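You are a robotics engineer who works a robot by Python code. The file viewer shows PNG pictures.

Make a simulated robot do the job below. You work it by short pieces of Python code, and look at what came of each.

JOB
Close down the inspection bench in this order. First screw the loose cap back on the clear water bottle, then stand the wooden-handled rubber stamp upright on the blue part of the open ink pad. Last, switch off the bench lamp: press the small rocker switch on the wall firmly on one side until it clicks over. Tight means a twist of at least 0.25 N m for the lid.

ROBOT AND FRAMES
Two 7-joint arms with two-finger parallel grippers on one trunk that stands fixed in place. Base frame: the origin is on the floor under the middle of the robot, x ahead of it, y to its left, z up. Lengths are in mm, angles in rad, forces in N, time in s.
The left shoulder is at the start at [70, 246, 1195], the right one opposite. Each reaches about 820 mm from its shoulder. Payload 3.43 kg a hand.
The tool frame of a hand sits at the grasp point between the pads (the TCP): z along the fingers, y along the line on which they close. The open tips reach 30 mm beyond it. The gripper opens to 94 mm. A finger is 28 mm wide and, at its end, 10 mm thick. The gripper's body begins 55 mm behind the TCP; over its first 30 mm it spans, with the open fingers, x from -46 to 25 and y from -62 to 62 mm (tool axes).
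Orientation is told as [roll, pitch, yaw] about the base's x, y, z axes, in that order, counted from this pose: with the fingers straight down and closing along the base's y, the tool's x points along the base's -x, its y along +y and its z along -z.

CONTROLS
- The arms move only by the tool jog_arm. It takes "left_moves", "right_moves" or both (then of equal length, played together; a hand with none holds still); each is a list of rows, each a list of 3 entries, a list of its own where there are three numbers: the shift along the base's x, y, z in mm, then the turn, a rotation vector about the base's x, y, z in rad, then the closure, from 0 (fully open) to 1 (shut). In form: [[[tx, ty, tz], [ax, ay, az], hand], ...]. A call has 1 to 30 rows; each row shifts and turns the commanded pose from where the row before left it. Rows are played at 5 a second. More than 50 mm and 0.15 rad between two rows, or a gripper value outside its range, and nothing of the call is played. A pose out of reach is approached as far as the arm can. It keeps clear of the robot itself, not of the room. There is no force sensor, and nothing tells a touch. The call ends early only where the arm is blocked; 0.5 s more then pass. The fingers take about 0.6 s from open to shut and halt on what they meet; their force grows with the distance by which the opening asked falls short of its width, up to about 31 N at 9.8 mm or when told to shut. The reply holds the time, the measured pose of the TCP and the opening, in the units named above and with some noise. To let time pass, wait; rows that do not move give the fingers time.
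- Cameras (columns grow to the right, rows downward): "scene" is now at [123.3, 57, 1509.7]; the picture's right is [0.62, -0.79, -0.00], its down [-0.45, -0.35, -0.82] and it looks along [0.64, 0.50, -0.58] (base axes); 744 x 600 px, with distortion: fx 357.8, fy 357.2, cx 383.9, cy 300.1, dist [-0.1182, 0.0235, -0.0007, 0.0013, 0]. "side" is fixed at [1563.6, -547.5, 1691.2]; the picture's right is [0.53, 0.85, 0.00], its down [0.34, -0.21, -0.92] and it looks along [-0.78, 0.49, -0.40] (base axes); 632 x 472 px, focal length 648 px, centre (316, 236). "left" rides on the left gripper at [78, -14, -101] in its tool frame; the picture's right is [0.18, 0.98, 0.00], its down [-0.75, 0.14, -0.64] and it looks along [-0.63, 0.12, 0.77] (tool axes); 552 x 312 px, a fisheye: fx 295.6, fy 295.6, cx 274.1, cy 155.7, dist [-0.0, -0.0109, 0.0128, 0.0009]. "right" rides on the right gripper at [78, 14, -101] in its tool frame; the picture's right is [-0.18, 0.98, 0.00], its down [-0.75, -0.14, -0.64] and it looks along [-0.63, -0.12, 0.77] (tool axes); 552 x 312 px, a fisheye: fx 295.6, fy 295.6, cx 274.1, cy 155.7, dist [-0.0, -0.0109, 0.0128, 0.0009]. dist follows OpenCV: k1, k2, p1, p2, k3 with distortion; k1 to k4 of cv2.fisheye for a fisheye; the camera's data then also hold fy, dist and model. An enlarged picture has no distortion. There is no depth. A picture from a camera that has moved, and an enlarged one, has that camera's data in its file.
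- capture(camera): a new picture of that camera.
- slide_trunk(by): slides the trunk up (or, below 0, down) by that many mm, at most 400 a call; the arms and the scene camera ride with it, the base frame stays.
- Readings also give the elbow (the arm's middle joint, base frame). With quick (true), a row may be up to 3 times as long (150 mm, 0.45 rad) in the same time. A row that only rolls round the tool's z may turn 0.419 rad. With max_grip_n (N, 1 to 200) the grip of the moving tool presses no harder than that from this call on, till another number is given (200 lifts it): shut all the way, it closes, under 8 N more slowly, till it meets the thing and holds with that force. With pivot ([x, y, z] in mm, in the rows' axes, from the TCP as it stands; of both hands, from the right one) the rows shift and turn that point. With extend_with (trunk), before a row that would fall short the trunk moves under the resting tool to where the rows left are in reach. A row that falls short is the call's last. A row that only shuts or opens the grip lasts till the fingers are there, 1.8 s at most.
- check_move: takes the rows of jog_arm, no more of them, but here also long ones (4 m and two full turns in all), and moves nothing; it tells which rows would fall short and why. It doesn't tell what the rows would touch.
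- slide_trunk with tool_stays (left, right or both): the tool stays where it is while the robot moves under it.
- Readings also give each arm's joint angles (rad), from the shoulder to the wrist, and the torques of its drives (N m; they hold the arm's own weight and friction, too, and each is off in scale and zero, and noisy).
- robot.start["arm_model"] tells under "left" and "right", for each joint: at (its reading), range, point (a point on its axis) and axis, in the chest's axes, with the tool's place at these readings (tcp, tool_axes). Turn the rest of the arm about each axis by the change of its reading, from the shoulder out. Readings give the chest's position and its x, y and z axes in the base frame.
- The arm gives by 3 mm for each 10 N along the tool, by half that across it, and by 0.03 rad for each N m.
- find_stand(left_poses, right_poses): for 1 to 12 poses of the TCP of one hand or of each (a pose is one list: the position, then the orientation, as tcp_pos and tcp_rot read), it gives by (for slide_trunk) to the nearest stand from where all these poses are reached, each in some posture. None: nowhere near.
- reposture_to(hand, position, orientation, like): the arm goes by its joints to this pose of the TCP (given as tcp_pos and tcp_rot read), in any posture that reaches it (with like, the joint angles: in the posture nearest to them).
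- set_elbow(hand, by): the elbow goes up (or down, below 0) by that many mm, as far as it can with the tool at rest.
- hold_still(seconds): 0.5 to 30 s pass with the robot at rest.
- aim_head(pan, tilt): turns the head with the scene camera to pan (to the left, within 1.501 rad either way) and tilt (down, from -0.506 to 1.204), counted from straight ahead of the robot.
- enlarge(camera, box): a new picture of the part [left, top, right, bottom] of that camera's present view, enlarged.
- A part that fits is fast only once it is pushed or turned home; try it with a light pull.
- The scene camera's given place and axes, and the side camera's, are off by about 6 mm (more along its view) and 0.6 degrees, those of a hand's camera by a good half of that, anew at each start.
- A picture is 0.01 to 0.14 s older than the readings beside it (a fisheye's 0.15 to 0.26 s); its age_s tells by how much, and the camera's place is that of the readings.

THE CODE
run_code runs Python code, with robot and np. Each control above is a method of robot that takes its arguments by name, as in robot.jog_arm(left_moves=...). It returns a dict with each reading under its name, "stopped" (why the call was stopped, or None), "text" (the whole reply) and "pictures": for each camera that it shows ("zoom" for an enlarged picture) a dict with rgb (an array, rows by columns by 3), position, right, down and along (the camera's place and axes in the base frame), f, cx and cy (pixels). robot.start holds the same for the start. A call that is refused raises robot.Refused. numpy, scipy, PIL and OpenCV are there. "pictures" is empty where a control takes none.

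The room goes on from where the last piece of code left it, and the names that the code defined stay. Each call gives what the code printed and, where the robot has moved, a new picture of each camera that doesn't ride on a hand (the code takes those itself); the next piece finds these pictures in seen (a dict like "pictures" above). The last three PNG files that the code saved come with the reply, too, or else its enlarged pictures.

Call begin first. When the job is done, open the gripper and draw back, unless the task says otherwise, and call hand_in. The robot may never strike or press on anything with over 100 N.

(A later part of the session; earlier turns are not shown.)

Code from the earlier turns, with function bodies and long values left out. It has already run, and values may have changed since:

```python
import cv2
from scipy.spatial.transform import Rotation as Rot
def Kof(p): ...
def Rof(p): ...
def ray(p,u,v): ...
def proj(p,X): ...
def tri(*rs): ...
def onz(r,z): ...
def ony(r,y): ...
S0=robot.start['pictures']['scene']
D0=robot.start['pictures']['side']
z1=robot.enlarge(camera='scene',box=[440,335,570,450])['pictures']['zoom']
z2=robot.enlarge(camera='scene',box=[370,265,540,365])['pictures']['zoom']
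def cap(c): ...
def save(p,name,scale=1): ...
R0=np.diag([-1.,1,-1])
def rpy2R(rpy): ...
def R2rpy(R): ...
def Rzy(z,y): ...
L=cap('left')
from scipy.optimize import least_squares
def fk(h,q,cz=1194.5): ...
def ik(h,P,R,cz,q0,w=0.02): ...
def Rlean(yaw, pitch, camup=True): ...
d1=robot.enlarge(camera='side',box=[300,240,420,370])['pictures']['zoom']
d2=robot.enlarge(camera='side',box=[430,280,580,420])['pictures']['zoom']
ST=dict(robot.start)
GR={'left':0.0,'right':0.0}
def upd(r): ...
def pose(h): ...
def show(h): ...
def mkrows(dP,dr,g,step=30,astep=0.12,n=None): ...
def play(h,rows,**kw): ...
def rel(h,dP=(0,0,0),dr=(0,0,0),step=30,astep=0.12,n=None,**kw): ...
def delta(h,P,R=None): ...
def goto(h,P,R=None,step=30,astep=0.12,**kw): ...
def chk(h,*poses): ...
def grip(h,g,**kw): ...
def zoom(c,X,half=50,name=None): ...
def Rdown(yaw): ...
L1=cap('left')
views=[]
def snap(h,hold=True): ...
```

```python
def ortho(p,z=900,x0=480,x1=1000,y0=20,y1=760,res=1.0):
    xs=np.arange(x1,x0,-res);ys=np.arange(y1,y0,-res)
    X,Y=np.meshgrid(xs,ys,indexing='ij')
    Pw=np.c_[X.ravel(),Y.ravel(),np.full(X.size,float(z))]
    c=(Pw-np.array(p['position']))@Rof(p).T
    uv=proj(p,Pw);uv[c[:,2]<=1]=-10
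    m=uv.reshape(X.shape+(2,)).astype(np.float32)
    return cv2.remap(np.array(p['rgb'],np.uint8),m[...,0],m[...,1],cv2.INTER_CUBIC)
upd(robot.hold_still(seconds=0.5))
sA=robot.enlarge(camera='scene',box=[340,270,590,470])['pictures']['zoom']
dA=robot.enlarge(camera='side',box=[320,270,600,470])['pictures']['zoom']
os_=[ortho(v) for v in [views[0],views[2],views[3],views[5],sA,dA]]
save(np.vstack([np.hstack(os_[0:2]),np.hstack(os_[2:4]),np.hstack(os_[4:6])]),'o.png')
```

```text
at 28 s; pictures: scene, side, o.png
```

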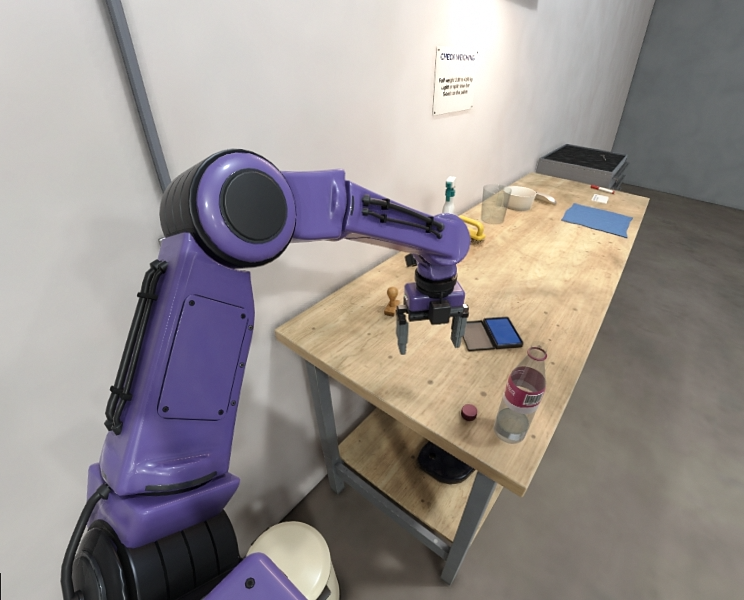

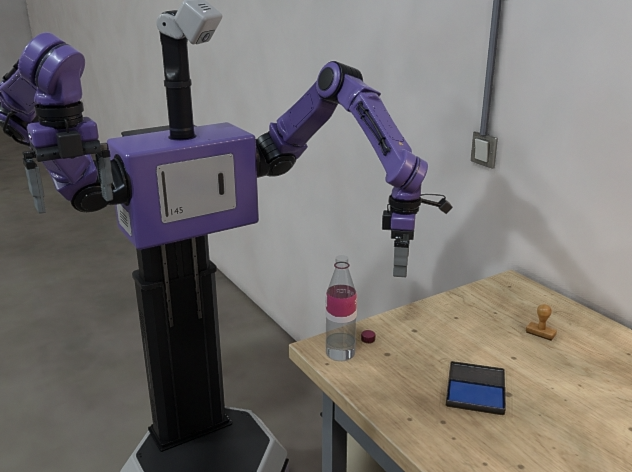

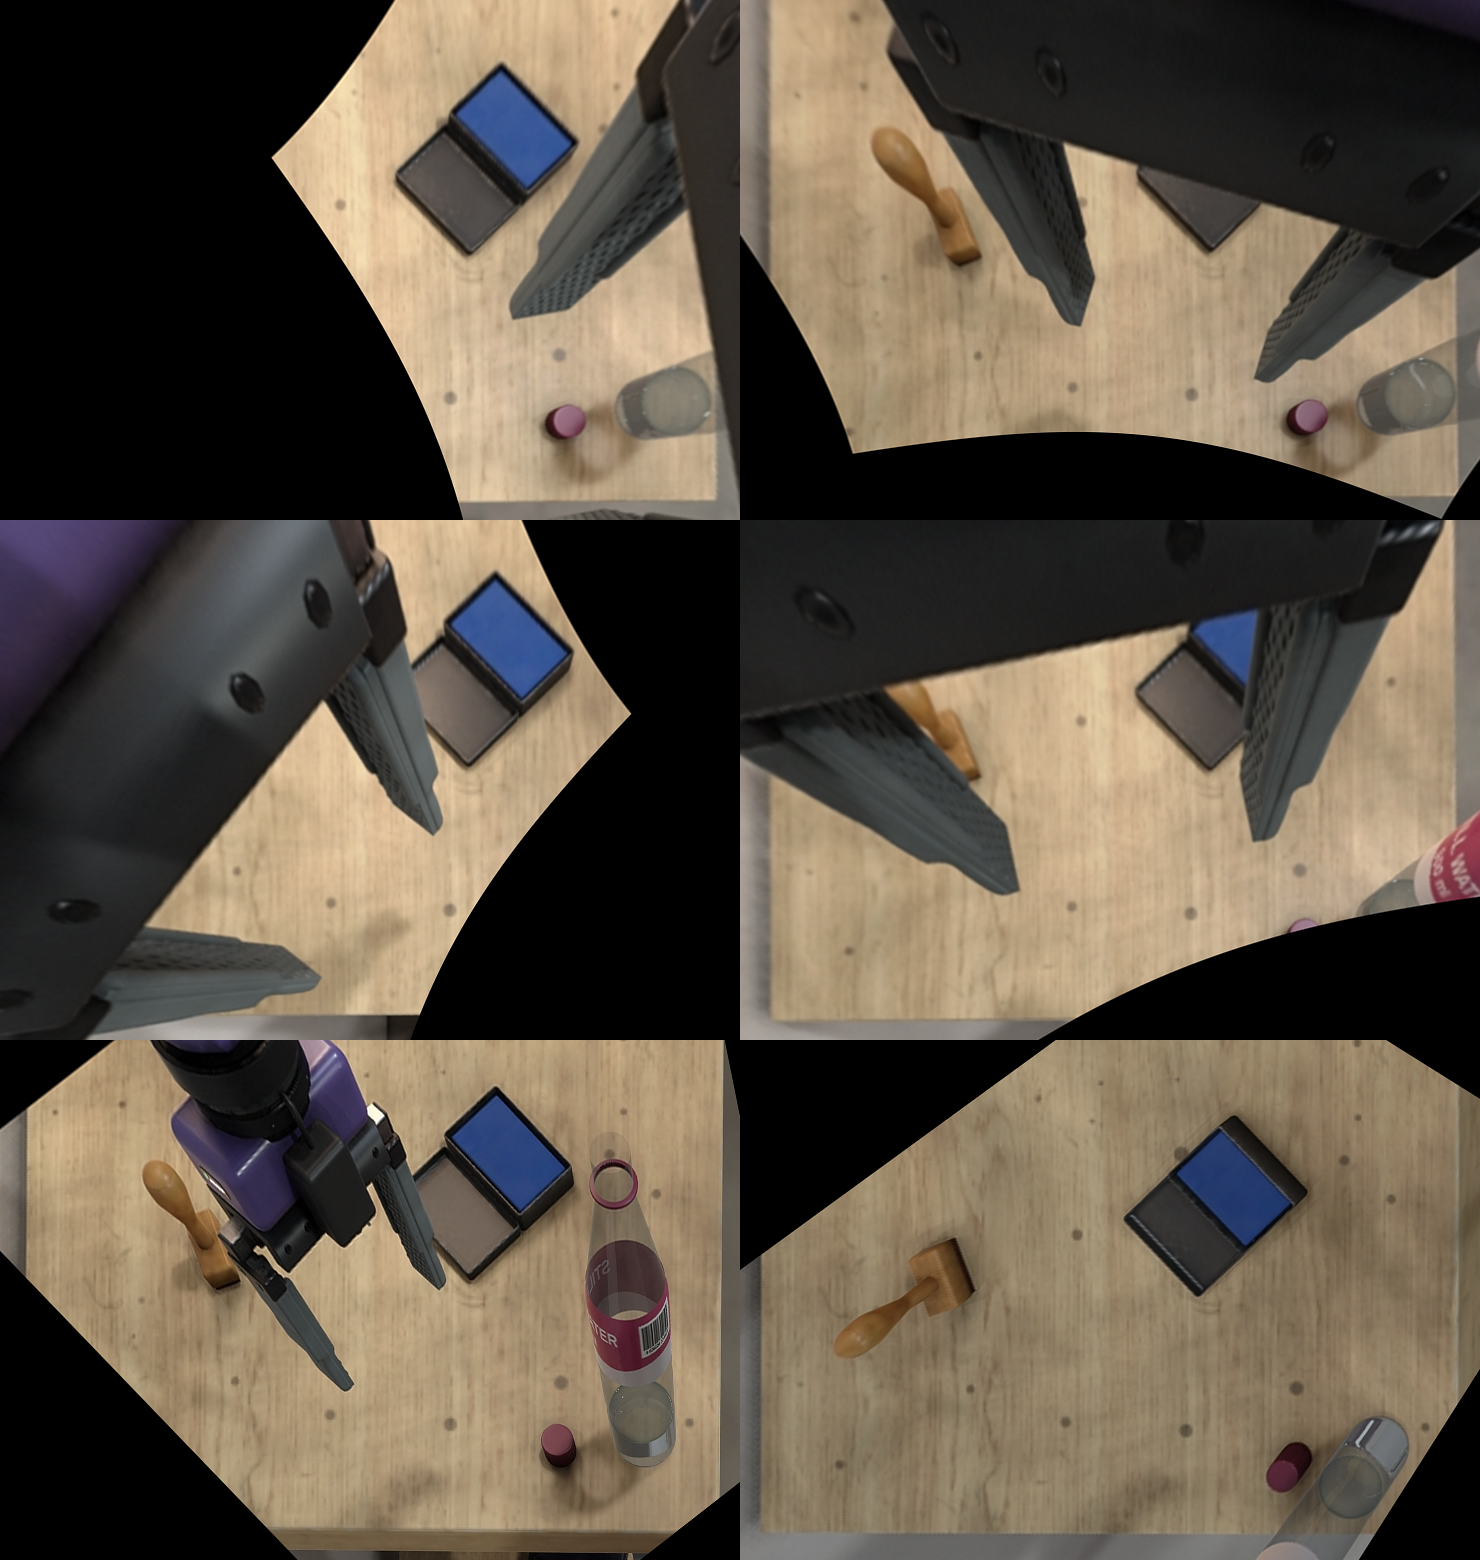

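```python
from scipy import ndimage as ndi
KN={'A':(609,314),'B':(652,203),'C':(618,434),'D':(805,423),'E':(651,530),'F':(576,660),'G':(842,109),'H':(613,75),'I':(880,155),'J':(923,143)}
def find_knots(p,KN,z=900,win=14):
    o=ortho(p,z).astype(float);g=o.mean(2)+1
    wood=(o[...,0]>o[...,2]*1.08)&(o[...,0]>55)&(o[...,1]>o[...,0]*0.7)
    lg=np.log(g);D=ndi.gaussian_filter(lg,7)-ndi.gaussian_filter(lg,2.8)
    ok=ndi.binary_erosion(wood,iterations=9)
    out={}
    for k,(x,y) in KN.items():
        r,c=int(1000-x),int(760-y)
        W=(D*ok)[r-win:r+win+1,c-win:c+win+1]
        if W.size==0: continue
        i,j=np.unravel_index(W.argmax(),W.shape);i+=r-win;j+=c-win
        if W.max()<0.06 or not ok[i-1:i+2,j-1:j+2].all() or D[i,j]<D[i-1:i+2,j-1:j+2].max(): continue
        di=0.5*(D[i-1,j]-D[i+1,j])/(D[i-1,j]-2*D[i,j]+D[i+1,j]);dj=0.5*(D[i,j-1]-D[i,j+1])/(D[i,j-1]-2*D[i,j]+D[i,j+1])
        out[k]=(np.array([1000-i-di,760-j-dj,z]),W.max())
    return out
sA['cam']='scene';dA['cam']='side';z1['cam']='scene';z2['cam']='scene';d1['cam']='side';d2['cam']='side';L['cam']='left';S0['cam']='scene';D0['cam']='side'
obs=[]
for i,p in enumerate(views+[L,sA,dA,z1,z2]):
    ks=find_knots(p,KN)
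    print(i,p['cam'],{k:(v[0][:2].round(1).tolist(),round(float(v[1]),2)) for k,v in ks.items()})
    for k,v in ks.items(): obs.append((p,k,proj(p,v[0])[0]))
```

```text
0 left {'A': ([603.0, 310.5], 0.19), 'B': ([645.2, 201.3], 0.15), 'D': ([795.5, 420.1], 0.16), 'J': ([913.6, 144.0], 0.08)}
1 left {'A': ([603.3, 311.7], 0.18), 'B': ([645.4, 203.1], 0.17), 'D': ([794.9, 421.1], 0.17)}
2 left {'A': ([606.5, 309.1], 0.19), 'C': ([613.0, 427.9], 0.16), 'E': ([644.6, 522.3], 0.15)}
3 left {'A': ([611.2, 311.4], 0.19), 'C': ([617.4, 429.4], 0.17), 'E': ([649.2, 523.2], 0.14)}
4 left {'C': ([618.4, 432.3], 0.16), 'D': ([804.4, 423.5], 0.18), 'E': ([650.6, 526.4], 0.14)}
5 left {'A': ([607.4, 310.2], 0.19), 'B': ([650.2, 200.9], 0.16), 'C': ([613.7, 428.6], 0.16), 'D': ([799.2, 419.3], 0.16), 'F': ([569.2, 651.2], 0.15), 'G': ([838.5, 109.4], 0.14)}
6 left {'B': ([646.4, 204.3], 0.15), 'G': ([836.1, 112.3], 0.14), 'I': ([871.8, 159.3], 0.09)}
7 left {'C': ([613.6, 430.2], 0.15), 'D': ([800.1, 421.0], 0.16), 'E': ([645.3, 524.9], 0.12), 'F': ([569.0, 654.0], 0.13), 'H': ([606.2, 66.0], 0.11)}
8 scene {'A': ([616.9, 310.5], 0.21), 'B': ([657.6, 199.6], 0.18), 'C': ([625.5, 430.2], 0.18), 'E': ([659.4, 525.2], 0.17), 'G': ([846.7, 103.9], 0.17), 'H': ([617.8, 70.9], 0.16), 'J': ([928.4, 136.6], 0.13)}
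9 side {'A': ([610.4, 315.0], 0.25), 'B': ([652.2, 203.9], 0.24), 'C': ([618.2, 434.7], 0.22), 'D': ([805.5, 423.5], 0.23), 'E': ([651.3, 529.8], 0.19), 'F': ([575.8, 660.6], 0.19), 'G': ([841.4, 109.2], 0.18), 'H': ([614.0, 76.1], 0.14), 'I': ([880.0, 156.2], 0.22), 'J': ([922.5, 142.2], 0.14)}
10 scene {'B': ([657.4, 199.2], 0.18), 'G': ([846.5, 103.7], 0.16), 'H': ([617.6, 70.6], 0.15), 'J': ([928.1, 136.3], 0.12)}
11 scene {'C': ([625.3, 429.9], 0.18), 'D': ([813.0, 418.0], 0.19)}
at 28 s; pictures: none, as the robot has not moved
```

```python
CAL={c:np.zeros(6) for c in('left','right','scene','side')}
def cor(p,e=None):
    e=CAL[p['cam']] if e is None else e
    q=dict(p);Rc=Rof(p).T
    q['position']=np.array(p['position'])+Rc@e[:3]
    Rn=Rc@Rot.from_rotvec(e[3:6]).as_matrix()
    q['right'],q['down'],q['along']=Rn[:,0],Rn[:,1],Rn[:,2];return q
obs=[o for o in obs if not(o[0] is L and o[1]=='H')]
def BA(obs,cams=('left','scene','side')):
    ks=list(KN);vs=[]
    for o in obs:
        if o[0]['cam'] in('left','right') and not any(o[0] is v for v in vs): vs.append(o[0])
    nc=len(cams)
    def f(x):
        E={c:x[6*i:6*i+6] for i,c in enumerate(cams)};z=x[6*nc];K=x[6*nc+1:6*nc+1+2*len(ks)].reshape(-1,2);V=x[6*nc+1+2*len(ks):].reshape(-1,6)
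        res=[];cache={}
        for p,k,uv in obs:
            if id(p) not in cache:
                e=E[p['cam']].copy()
                for i,v in enumerate(vs):
                    if v is p: e=e+V[i]
                cache[id(p)]=cor(p,e)
            q=cache[id(p)];X=np.r_[K[ks.index(k)],z]
            s=max(0.35,0.3*p['f']/np.linalg.norm(X-q['position']))
            res+=list((proj(q,X)[0]-uv)/s)
        for c in cams:
            s=0.55 if c in('left','right') else 1
            res+=list(E[c]/(s*np.array([5,5,8,.008,.008,.008])))
        res+=list((V/np.array([.4,.4,.4,.001,.001,.001])).ravel())
        return np.array(res)
    x0=np.r_[np.zeros(6*nc),900,np.array([KN[k] for k in ks],float).ravel(),np.zeros(6*len(vs))]
    sc=np.r_[np.tile([1,1,1,.002,.002,.002],nc),1,np.ones(2*len(ks)),np.tile([1,1,1,.002,.002,.002],len(vs))]
    s=least_squares(f,x0,x_scale=sc,loss='soft_l1',diff_step=None,max_nfev=25)
    cov=np.linalg.inv(s.jac.T@s.jac);sd=np.sqrt(np.diag(cov))
    for i,c in enumerate(cams): CAL[c]=s.x[6*i:6*i+6];print(c,CAL[c][:3],CAL[c][3:]*1000,sd[6*i:6*i+3])
    print('z',s.x[6*nc],sd[6*nc],'rms',np.sqrt(np.mean(s.fun[:2*len(obs)]**2)))
    return s.x[6*nc],dict(zip(ks,s.x[6*nc+1:6*nc+1+2*len(ks)].reshape(-1,2)))
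ZT,KK=BA(obs);print(KK)
for n,a,b in [('cap',(181,375),(346,340)),('ring',(522,97),(250,92)),('mouth',(533,59),(250,66)),('water',(404,437),(247,368))]:
    print(n,tri(ray(cor(z1),*a),ray(cor(d1),*b)))
print(tri(ray(cor(z1),181,375),ray(cor(d1),346,340),ray(cor(L1),519/2-.25,232/2-.25)))
for n,a,b in [('b1',(499,320),(308,365)),('b2',(595,316),(307,432)),('b3',(657,421),(129,405)),('b4',(555,429),(133,342)),('knob',(96,202),(448,104))]:
    print(n,tri(ray(cor(z2),*a),ray(cor(d2),*b)))
```

```text
left [ 4.323 -0.824 -1.291] [-2.558 -3.756  4.992] [0.537 1.92  2.257]
scene [-2.474  3.305 -5.067] [-2.932 -7.843 -6.215] [2.345 3.111 2.787]
side [ 3.335 -1.214 -2.822] [-1.536 -5.525 -1.222] [3.834 3.236 5.345]
z 897.8778999883033 3.122850660364625 rms 0.4613165082169682
{'A': array([607.252, 312.462]), 'B': array([649.376, 201.695]), 'C': array([614.525, 432.254]), 'D': array([802.265, 421.982]), 'E': array([647.378, 527.505]), 'F': array([571.157, 657.789]), 'G': array([839.553, 107.878]), 'H': array([611.234,  72.636]), 'I': array([877.739, 154.927]), 'J': array([920.618, 141.406])}
cap (array([580.453, 201.318, 913.352]), [0.4, 0.4])
ring (array([ 594.487,  117.284, 1110.488]), [0.1, 0.1])
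mouth (array([ 594.299,  117.556, 1126.658]), [0.6, 0.6])
water (array([595.538, 117.351, 929.946]), [0.2, 0.2])
(array([580.335, 201.493, 913.172]), [0.5, 0.5, 0.3])
b1 (array([876.587, 308.192, 911.769]), [0.4, 0.4])
b2 (array([918.645, 262.974, 911.401]), [0.5, 0.5])
b3 (array([848.29 , 196.175, 910.625]), [0.6, 0.6])
b4 (array([805.195, 239.227, 910.187]), [0.2, 0.2])
knob (array([768.478, 544.565, 958.516]), [0.4, 0.4])
at 28 s; pictures: none, as the robot has not moved
```

```python
def circ(c,r,n=48,ax=None):
    t=np.linspace(0,2*np.pi,n);return np.array(c)+r*np.c_[np.cos(t),np.sin(t),0*t]
def overlay(p,curves,name=None,scale=1,col=(0,255,0)):
    q=cor(p);im=np.array(p['rgb'],np.uint8).copy()
    if scale!=1: im=cv2.resize(im,None,fx=scale,fy=scale,interpolation=cv2.INTER_CUBIC)
    for C in curves:
        uv=(proj(q,C)+0.5)*scale-0.5
        cv2.polylines(im,[np.round(uv*16).astype(np.int32)],False,col,1,cv2.LINE_AA,4)
    if name: save(im,name)
    return im
def zm(c,X,half=50):
    z=zoom(c,X,half);z['cam']=c;return z
def fingers(h,op=None):
    P,R=pose(h);op=ST[h+'_opening'] if op is None else op;out=[]
    for s in(-1,1):
        a=s*op/2;b=s*(op/2+10)
        out.append(np.array([[-14,a,0],[-14,a,30],[14,a,30],[14,b,30],[-14,b,30],[-14,a,30],[14,a,30],[14,a,0]])@R.T+P)
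    return out
CAP=np.array([580.4,201.4,913.2]);BOT=np.array([594.5,117.4])
cv=[circ(CAP,16),circ(np.r_[CAP[:2],898],16),circ(np.r_[BOT,1126.6],13.5),circ(np.r_[BOT,1110.5],16.5),circ(np.r_[BOT,930],31),circ(np.r_[BOT,1010],32),circ(np.r_[BOT,1050],32)]
a=overlay(z1,cv);b=overlay(d1,cv)
save(np.hstack([a,np.pad(b,((0,a.shape[0]-b.shape[0]),(0,0),(0,0)))]),'a.png')
goto('left',[570,300,990],Rdown(-1.4));upd(robot.hold_still(seconds=0.5));show('left')
P,R=pose('left')
a=zm('scene',P+[0,0,-10],55);b=zm('side',P+[0,0,-10],50)
a=overlay(a,fingers('left'));b=overlay(b,fingers('left'))
save(np.hstack([a,np.pad(b,((0,a.shape[0]-b.shape[0]),(0,0),(0,0)))]),'b.png')
l=snap('left',False);overlay(l,fingers('left')+cv[:2],'l.png',2)
```

```text
left t 30.1 P [570.2 299.7 989.9] z [-0.001 -0.    -1.   ] y [ 0.987  0.16  -0.001] open 93.9 
  q [2.344, 0.155, 0.003, 1.475, 0.127, -1.018, -1.154] tau [17.61, -0.8, 0.82, -4.56, 0.15, 0.0, -0.02] elbow [294.6, 292.1, 1374.0] chest 1195.2
at 30 s; pictures: scene, side, a.png, b.png, l.png
```

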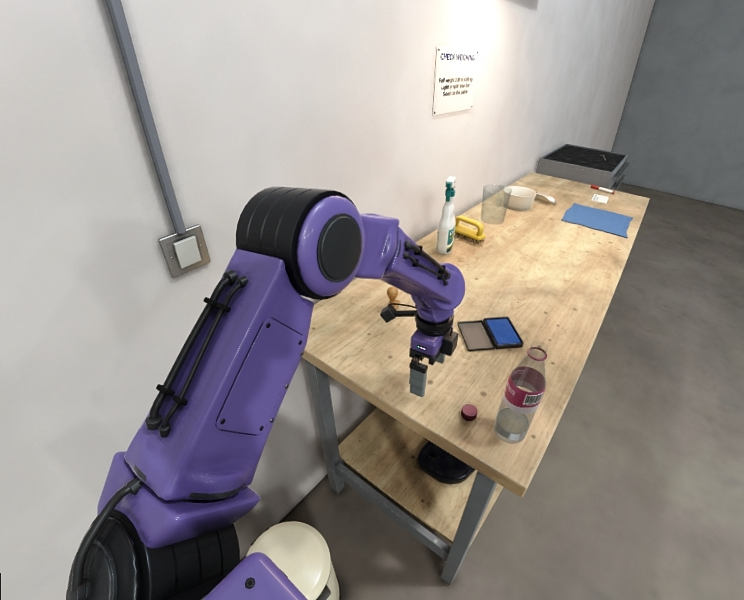

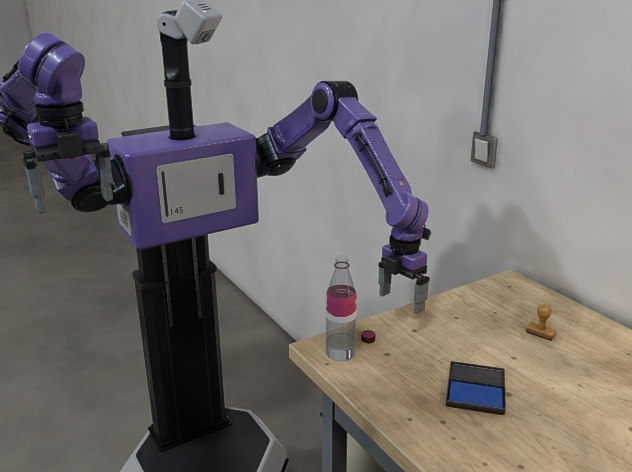

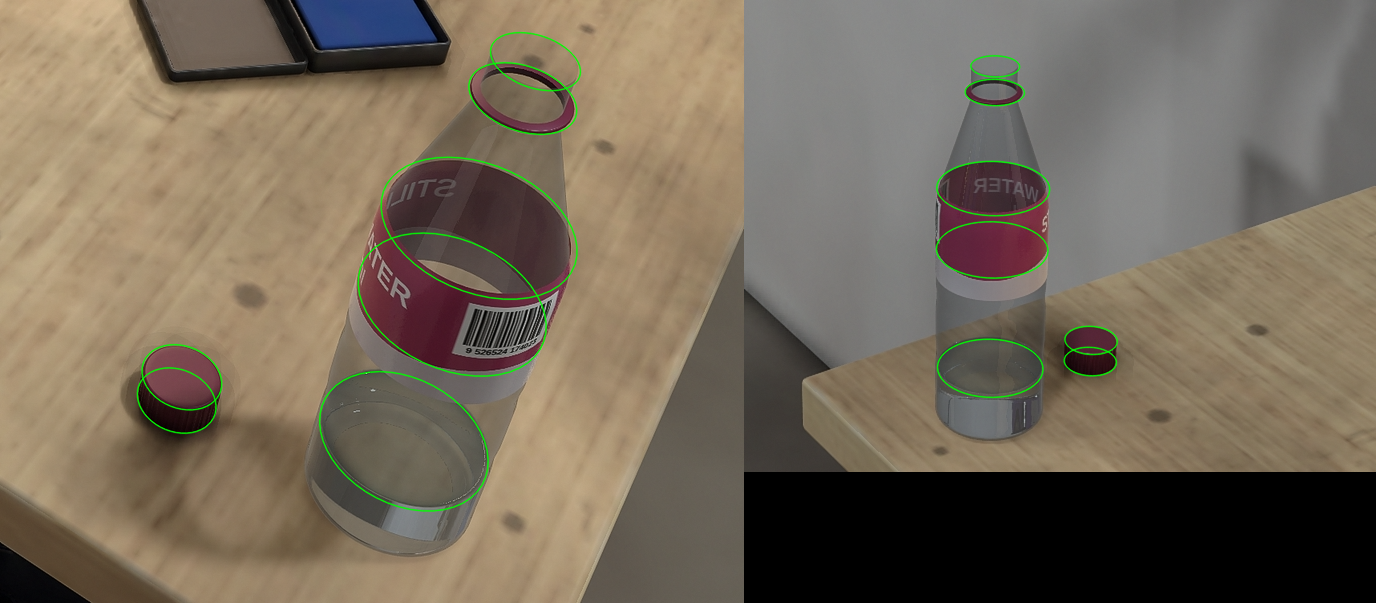

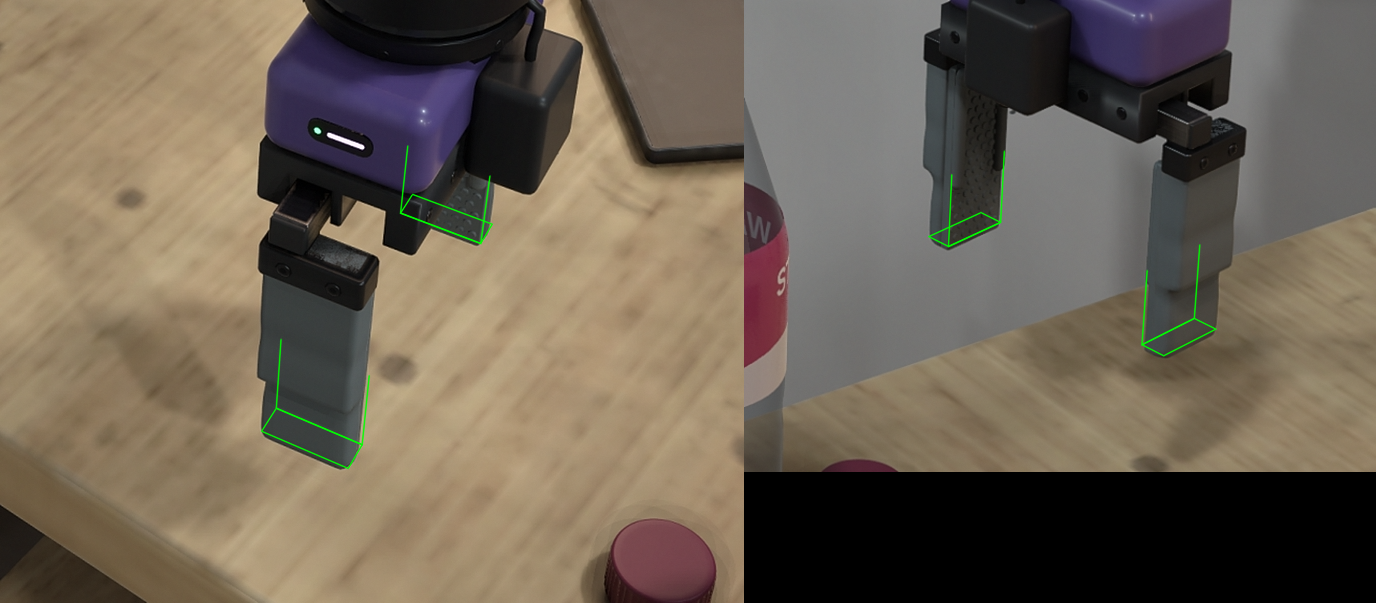

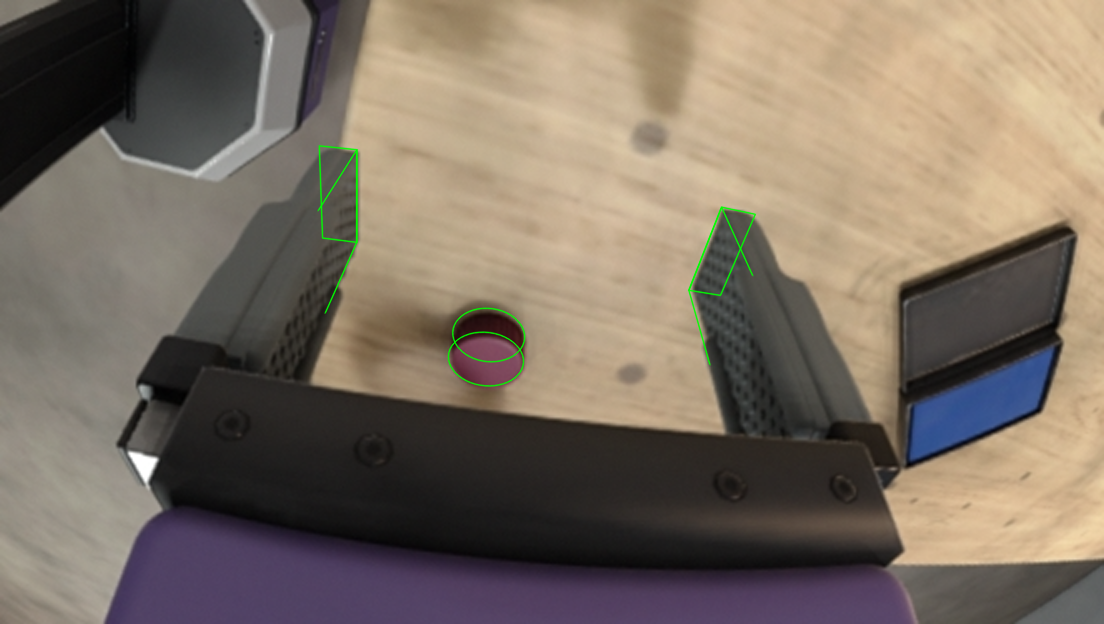

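```python
def fine(h,P,R=None,tol=0.7,it=3,step=10,**kw):
    for i in range(it):
        dP,dr=delta(h,P,R)
        if np.linalg.norm(dP)<tol and np.linalg.norm(dr)<0.004: break
        r=rel(h,dP,dr,step,0.06,**kw)
        if r.get('stopped'): break
def look(h,X,name='a.png',curves=None,hs=(55,50),wrist='l.png'):
    a=zm('scene',X,hs[0]);b=zm('side',X,hs[1])
    A=overlay(a,curves or []);B=overlay(b,curves or [])
    B=cv2.resize(B,None,fx=A.shape[0]/B.shape[0],fy=A.shape[0]/B.shape[0],interpolation=cv2.INTER_CUBIC)
    save(np.hstack([A,B[:A.shape[0]]]),name)
    l=None
    if wrist: l=snap(h,False);overlay(l,curves or [],wrist,2)
    return a,b,l
Rc=Rdown(-1.405);u=np.array([-0.165,0.986,0])
GR['left']=0.36
goto('left',np.r_[CAP[:2],960]+u*45,Rc,step=20)
goto('left',np.r_[CAP[:2],938]+u*15,Rc,step=10)
fine('left',np.r_[CAP[:2],938]+u*8,Rc)
upd(robot.hold_still(seconds=0.5));show('left')
_=look('left',[585,175,970],curves=cv[:2],hs=(75,65))
```

```text
left t 35.2 P [579.7 209.  936.1] z [-0.002 -0.    -1.   ] y [ 0.986  0.168 -0.002] open 59.9 
  q [2.194, -0.012, 0.094, 1.401, 0.15, -0.932, -1.023] tau [18.73, 0.76, 0.52, -4.47, 0.14, 0.04, -0.01] elbow [320.9, 238.3, 1340.4] chest 1195.2
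at 35 s; pictures: scene, side, a.png, l.png
```

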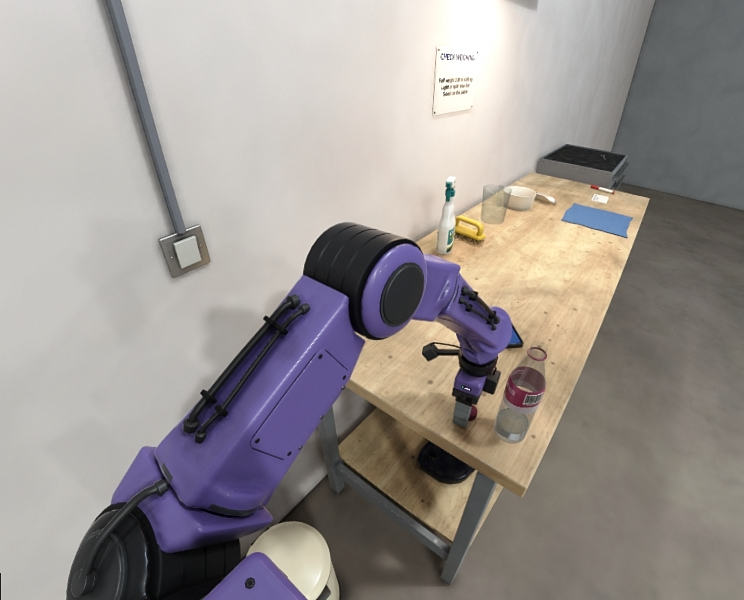

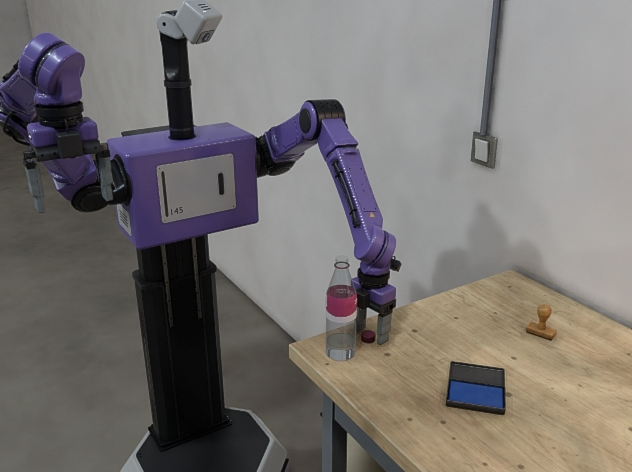

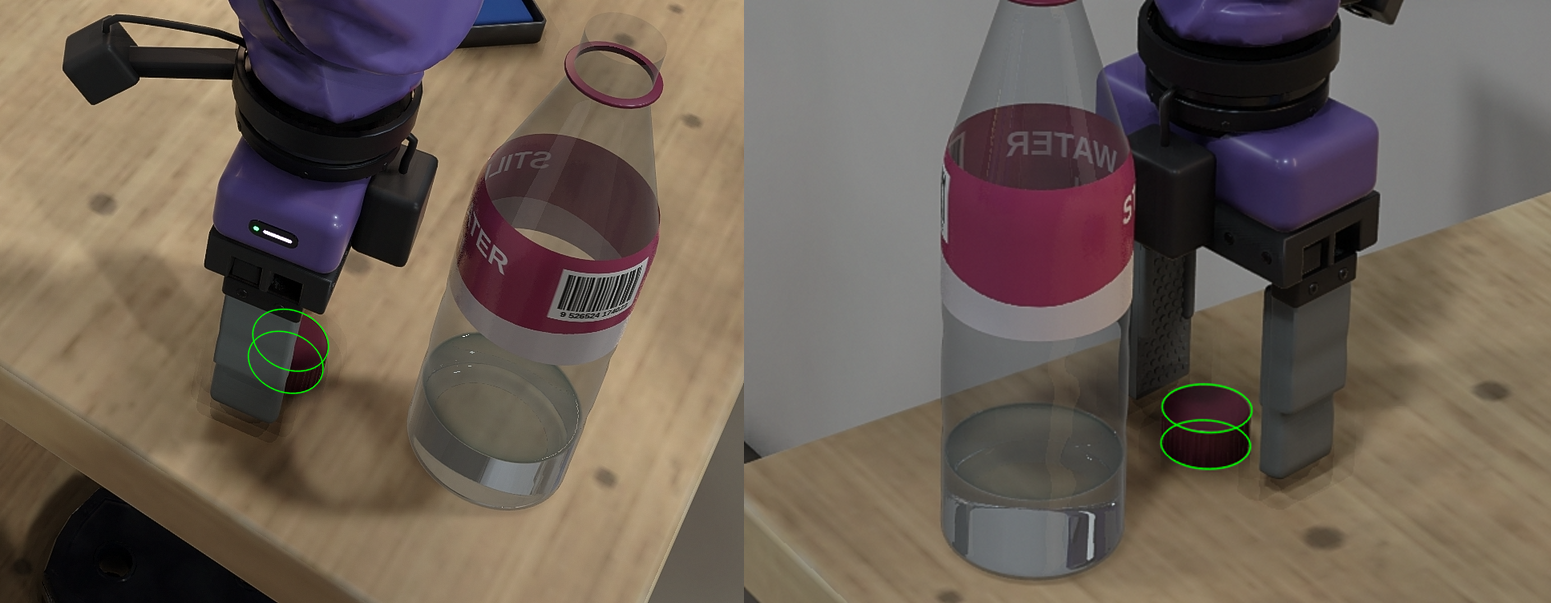

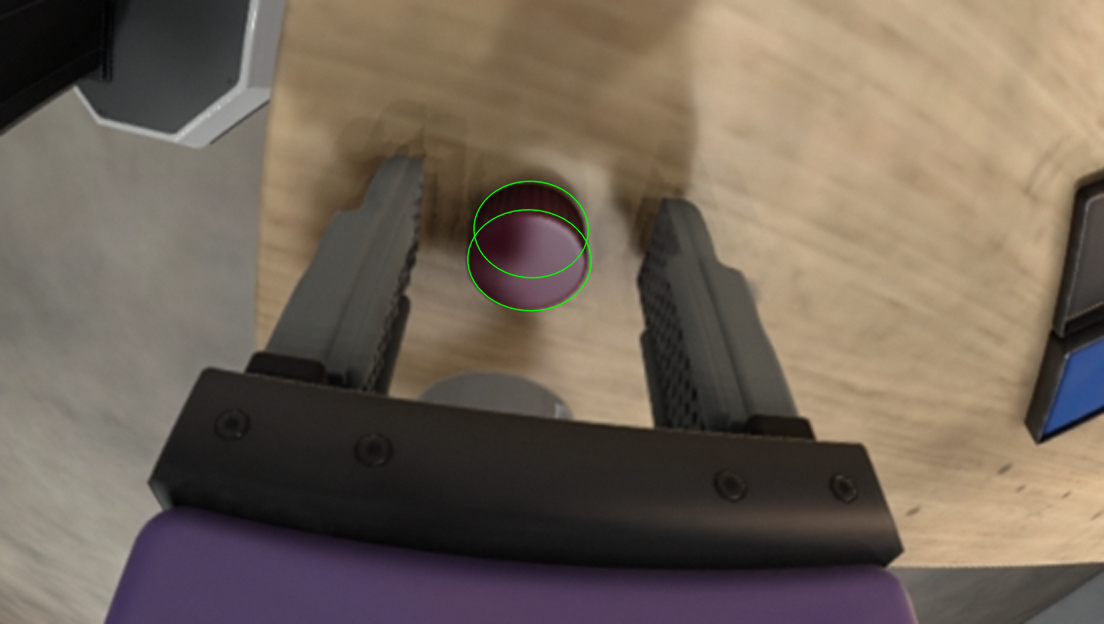

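```python
def settle(h,P,R=None,tol=0.6,it=4,gain=0.8,**kw):
    for i in range(it):
        dP,dr=delta(h,P,R)
        if np.linalg.norm(dP)<tol and np.linalg.norm(dr)<0.005: break
        g=1 if np.linalg.norm(dP)>4 else gain
        r=rel(h,dP*g,dr*g,6,0.05,**kw)
        print('  ',pose(h)[0],end='')
        if r.get('stopped'): break
        upd(robot.hold_still(seconds=0.5));print(pose(h)[0])
settle('left',np.r_[CAP[:2],931.5],Rc);show('left')
_=look('left',[585,185,940],curves=cv[:2]+fingers('left'),hs=(55,50))
```

```text
[581.1 200.3 932.9][580.9 200.3 932.8]
   [580.1 200.2 931.9][580.  200.3 931.7]
   [581.5 202.5 933.3][581.5 202.6 933.2]
   [580.1 200.6 929.6][580.  200.4 929.6]
left t 39.6 P [580.  200.4 929.6] z [-0.003 -0.001 -1.   ] y [ 0.986  0.169 -0.003] open 60.0 
  q [2.178, -0.026, 0.099, 1.396, 0.148, -0.916, -1.014] tau [17.81, 0.5, 0.77, -4.16, 0.26, -0.01, -0.05] elbow [324.9, 233.2, 1333.5] chest 1195.2
at 40 s; pictures: scene, side, a.png, l.png
```

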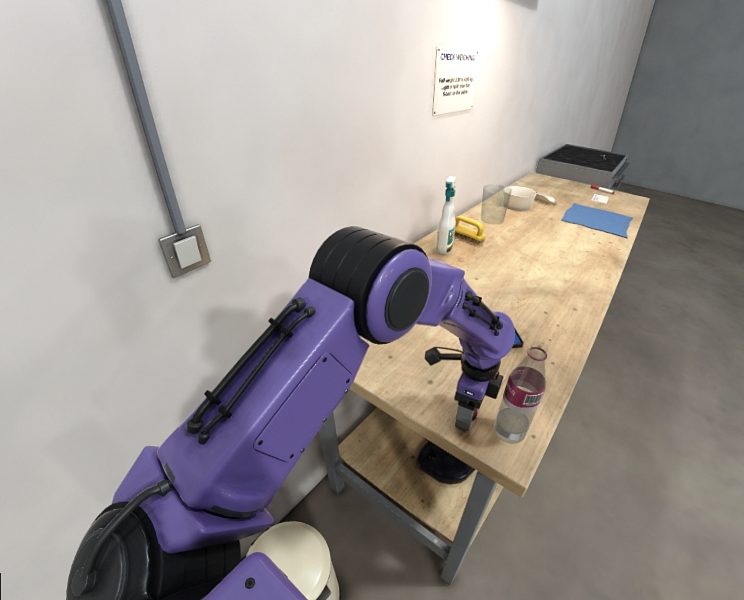

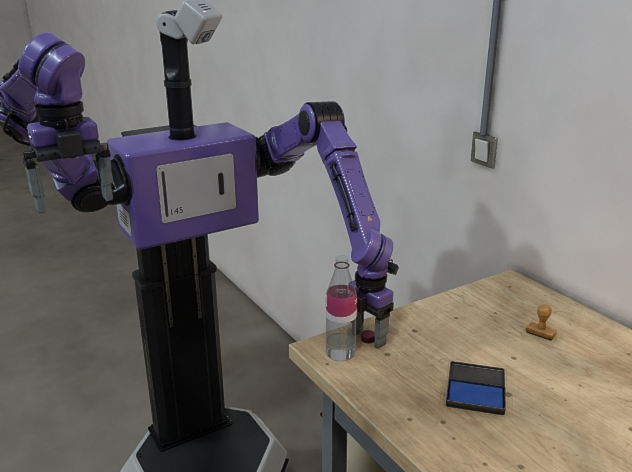

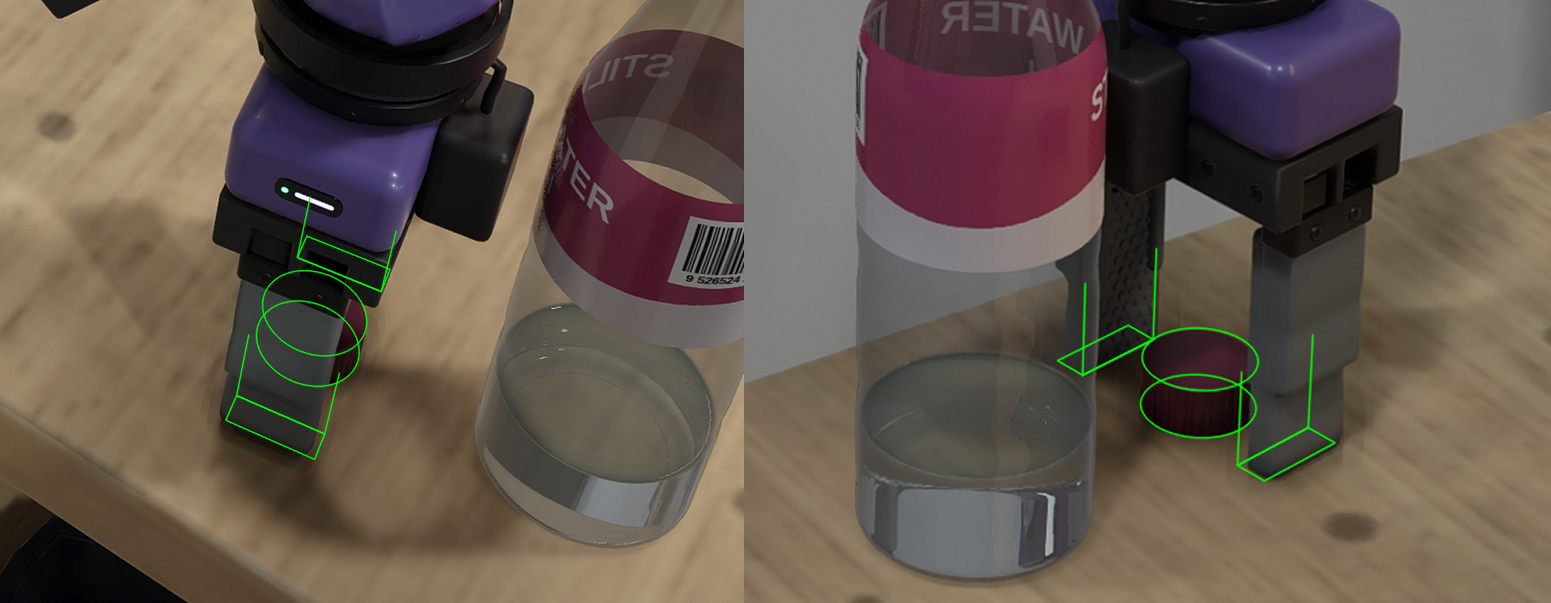

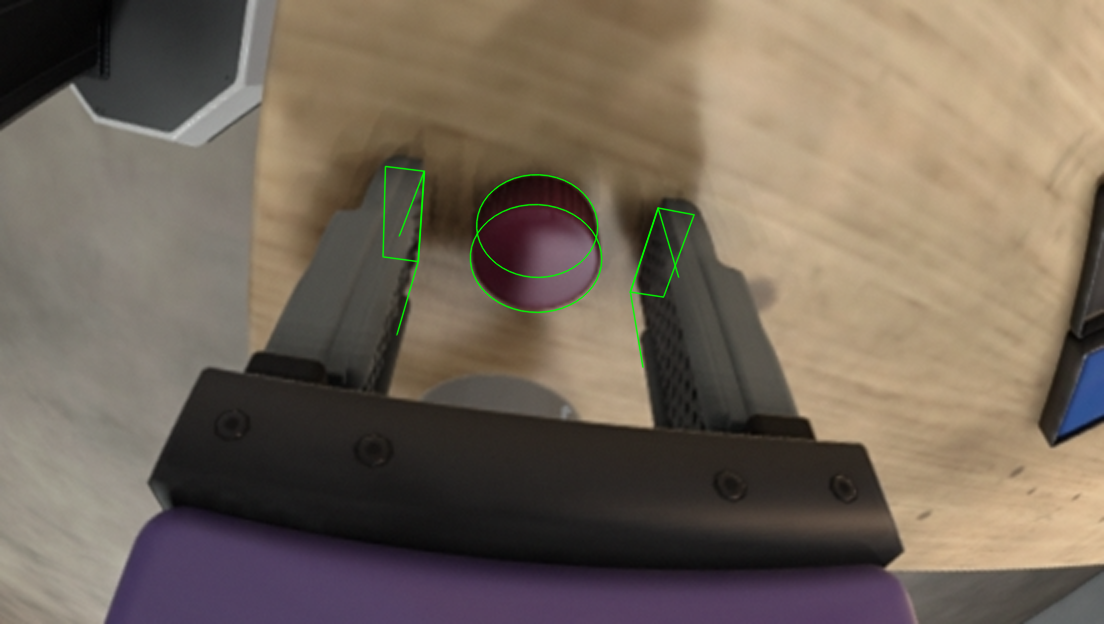

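```python
for i in range(8):
    r=upd(robot.hold_still(seconds=0.5));print(r['t'],r['left_tcp_pos'],r['left_tcp_rot'],r['left_joint angles'],r['left_joint torques'][:4],r['chest position'])
r=robot.capture(camera='left');print(r.keys(),r['text'])
```

```text
40.1 [580.0, 200.3, 929.6] [-0.003, 0.0, -1.401] [2.178, -0.026, 0.099, 1.396, 0.148, -0.916, -1.014] [17.95, 0.79, 0.64, -4.17] [0.7, 0.4, 1195.2]
40.6 [580.1, 200.3, 929.6] [-0.003, 0.0, -1.401] [2.178, -0.026, 0.099, 1.396, 0.148, -0.916, -1.014] [18.19, 0.6, 0.76, -4.04] [0.7, 0.4, 1195.2]
41.1 [580.1, 200.3, 929.6] [-0.003, 0.0, -1.401] [2.178, -0.026, 0.099, 1.396, 0.148, -0.916, -1.014] [17.87, 0.71, 0.65, -4.37] [0.7, 0.4, 1195.2]
41.6 [580.1, 200.3, 929.6] [-0.003, 0.0, -1.401] [2.178, -0.026, 0.099, 1.396, 0.148, -0.918, -1.014] [18.06, 0.86, 0.8, -4.25] [0.7, 0.4, 1195.2]
42.1 [580.1, 200.3, 929.6] [-0.003, 0.0, -1.401] [2.178, -0.026, 0.099, 1.396, 0.148, -0.918, -1.014] [18.01, 0.93, 0.69, -4.17] [0.7, 0.4, 1195.2]
42.6 [580.1, 200.3, 929.6] [-0.003, 0.0, -1.401] [2.178, -0.026, 0.099, 1.396, 0.148, -0.918, -1.014] [18.08, 0.6, 0.68, -4.2] [0.7, 0.4, 1195.2]
43.1 [580.1, 200.3, 929.6] [-0.003, 0.0, -1.401] [2.178, -0.026, 0.099, 1.396, 0.148, -0.918, -1.014] [17.92, 0.63, 0.93, -4.24] [0.7, 0.4, 1195.2]
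43.6 [580.1, 200.3, 929.6] [-0.003, 0.0, -1.401] [2.178, -0.026, 0.099, 1.396, 0.148, -0.918, -1.014] [18.04, 0.72, 0.64, -4.16] [0.7, 0.4, 1195.2]
dict_keys(['stopped', 'text', 'taken', 'pictures']) taken
at 44 s; pictures: scene, side
```

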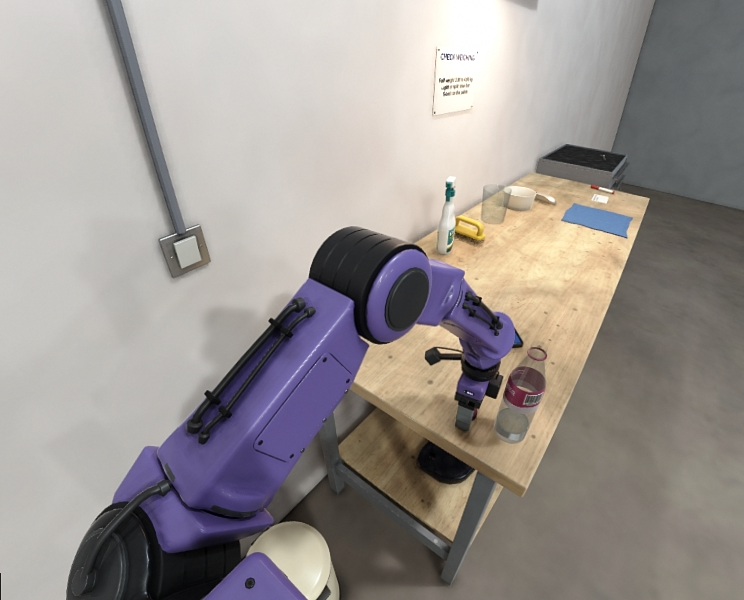

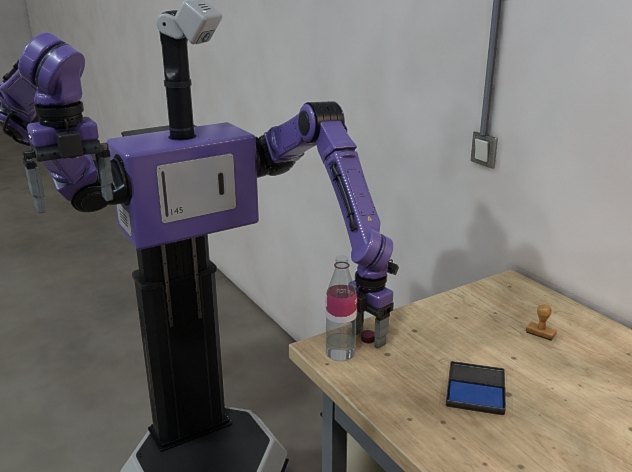

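```python
l=snap('left',False)
for v in views+[l]:
    P,R=v['tcp'];print(R.T@(v['position']-P),(Rot.from_matrix(R.T@Rof(v).T).as_rotvec()))
print(l['position'],_[2]['position'])
print(fk('left',ST['left_joint angles'],ST['chest position'][2])[0]+np.array(ST['chest position'])*[1,1,0])
overlay(l,fingers('left')+cv[:2],'l.png',2)
```

```text
[ 79.187 -14.154 -99.379] [-0.581 -0.482  1.327]
[  79.648  -14.48  -101.38 ] [-0.581 -0.482  1.326]
[  78.715  -13.965 -100.007] [-0.579 -0.479  1.326]
[  76.329  -14.41  -101.75 ] [-0.579 -0.481  1.324]
[  76.605  -16.459 -100.86 ] [-0.581 -0.482  1.325]
[ 77.137 -13.21  -99.858] [-0.58  -0.483  1.326]
[  78.556  -14.276 -101.143] [-0.58  -0.481  1.327]
[  80.658  -15.085 -100.655] [-0.58  -0.481  1.325]
[ 551.9  277.3 1030.3] [ 551.8  277.4 1030.3]
[579.753 202.055 930.587]
at 44 s; pictures: l.png
```

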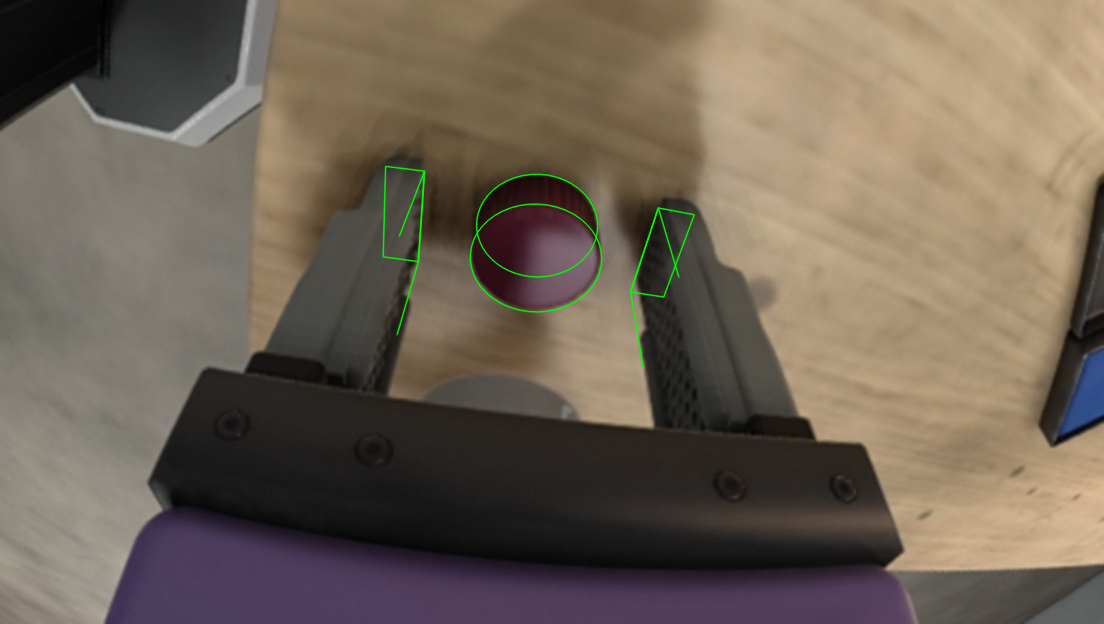

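```python
RTC={'left':Rot.from_rotvec([-0.580,-0.4815,1.3258]).as_matrix()}
OFF={'left':np.array([78.1,-14.2,-100.8]),'right':np.array([78.1,14.2,-100.8])}
rr=robot.start['pictures']['right'];RTC['right']=rpy2R(robot.start['right_tcp_rot']).T@Rof(rr).T
_pose_raw=lambda h:(np.array(ST[h+'_tcp_pos'],float),rpy2R(ST[h+'_tcp_rot']))
def pose(h):
    p=cap(h);R=Rot.from_matrix(Rof(p).T@RTC[h].T).as_matrix()
    return np.array(p['position'])-R@OFF[h],R
print(pose('left'))
settle('left',np.r_[CAP[:2],930.8],Rc,tol=0.5,gain=1.0);show('left')
l=snap('left',False);overlay(l,fingers('left')+cv[:2],'l.png',2)
```

```text
(array([578.878, 202.744, 929.426]), array([[-0.17 ,  0.985, -0.003],
       [ 0.985,  0.17 , -0.   ],
       [ 0.   , -0.003, -1.   ]]))
   [579.764 199.481 932.275][579.977 199.634 932.414]
   [582.39  201.308 930.521][581.444 202.483 930.052]
   [579.654 200.33  931.768][579.727 200.323 931.766]
   [579.008 200.275 929.079][579.196 200.353 929.038]
left t 47.8 P [579.196 200.353 929.038] z [ 0.001  0.004 -1.   ] y [0.985 0.17  0.002] open 60.2 
  q [2.176, -0.03, 0.098, 1.395, 0.145, -0.915, -1.011] tau [17.64, 1.61, 0.01, -4.7, -0.1, 0.22, 0.02] elbow [321.8, 233.4, 1336.7] chest 1194.4
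at 48 s; pictures: scene, side, l.png
```

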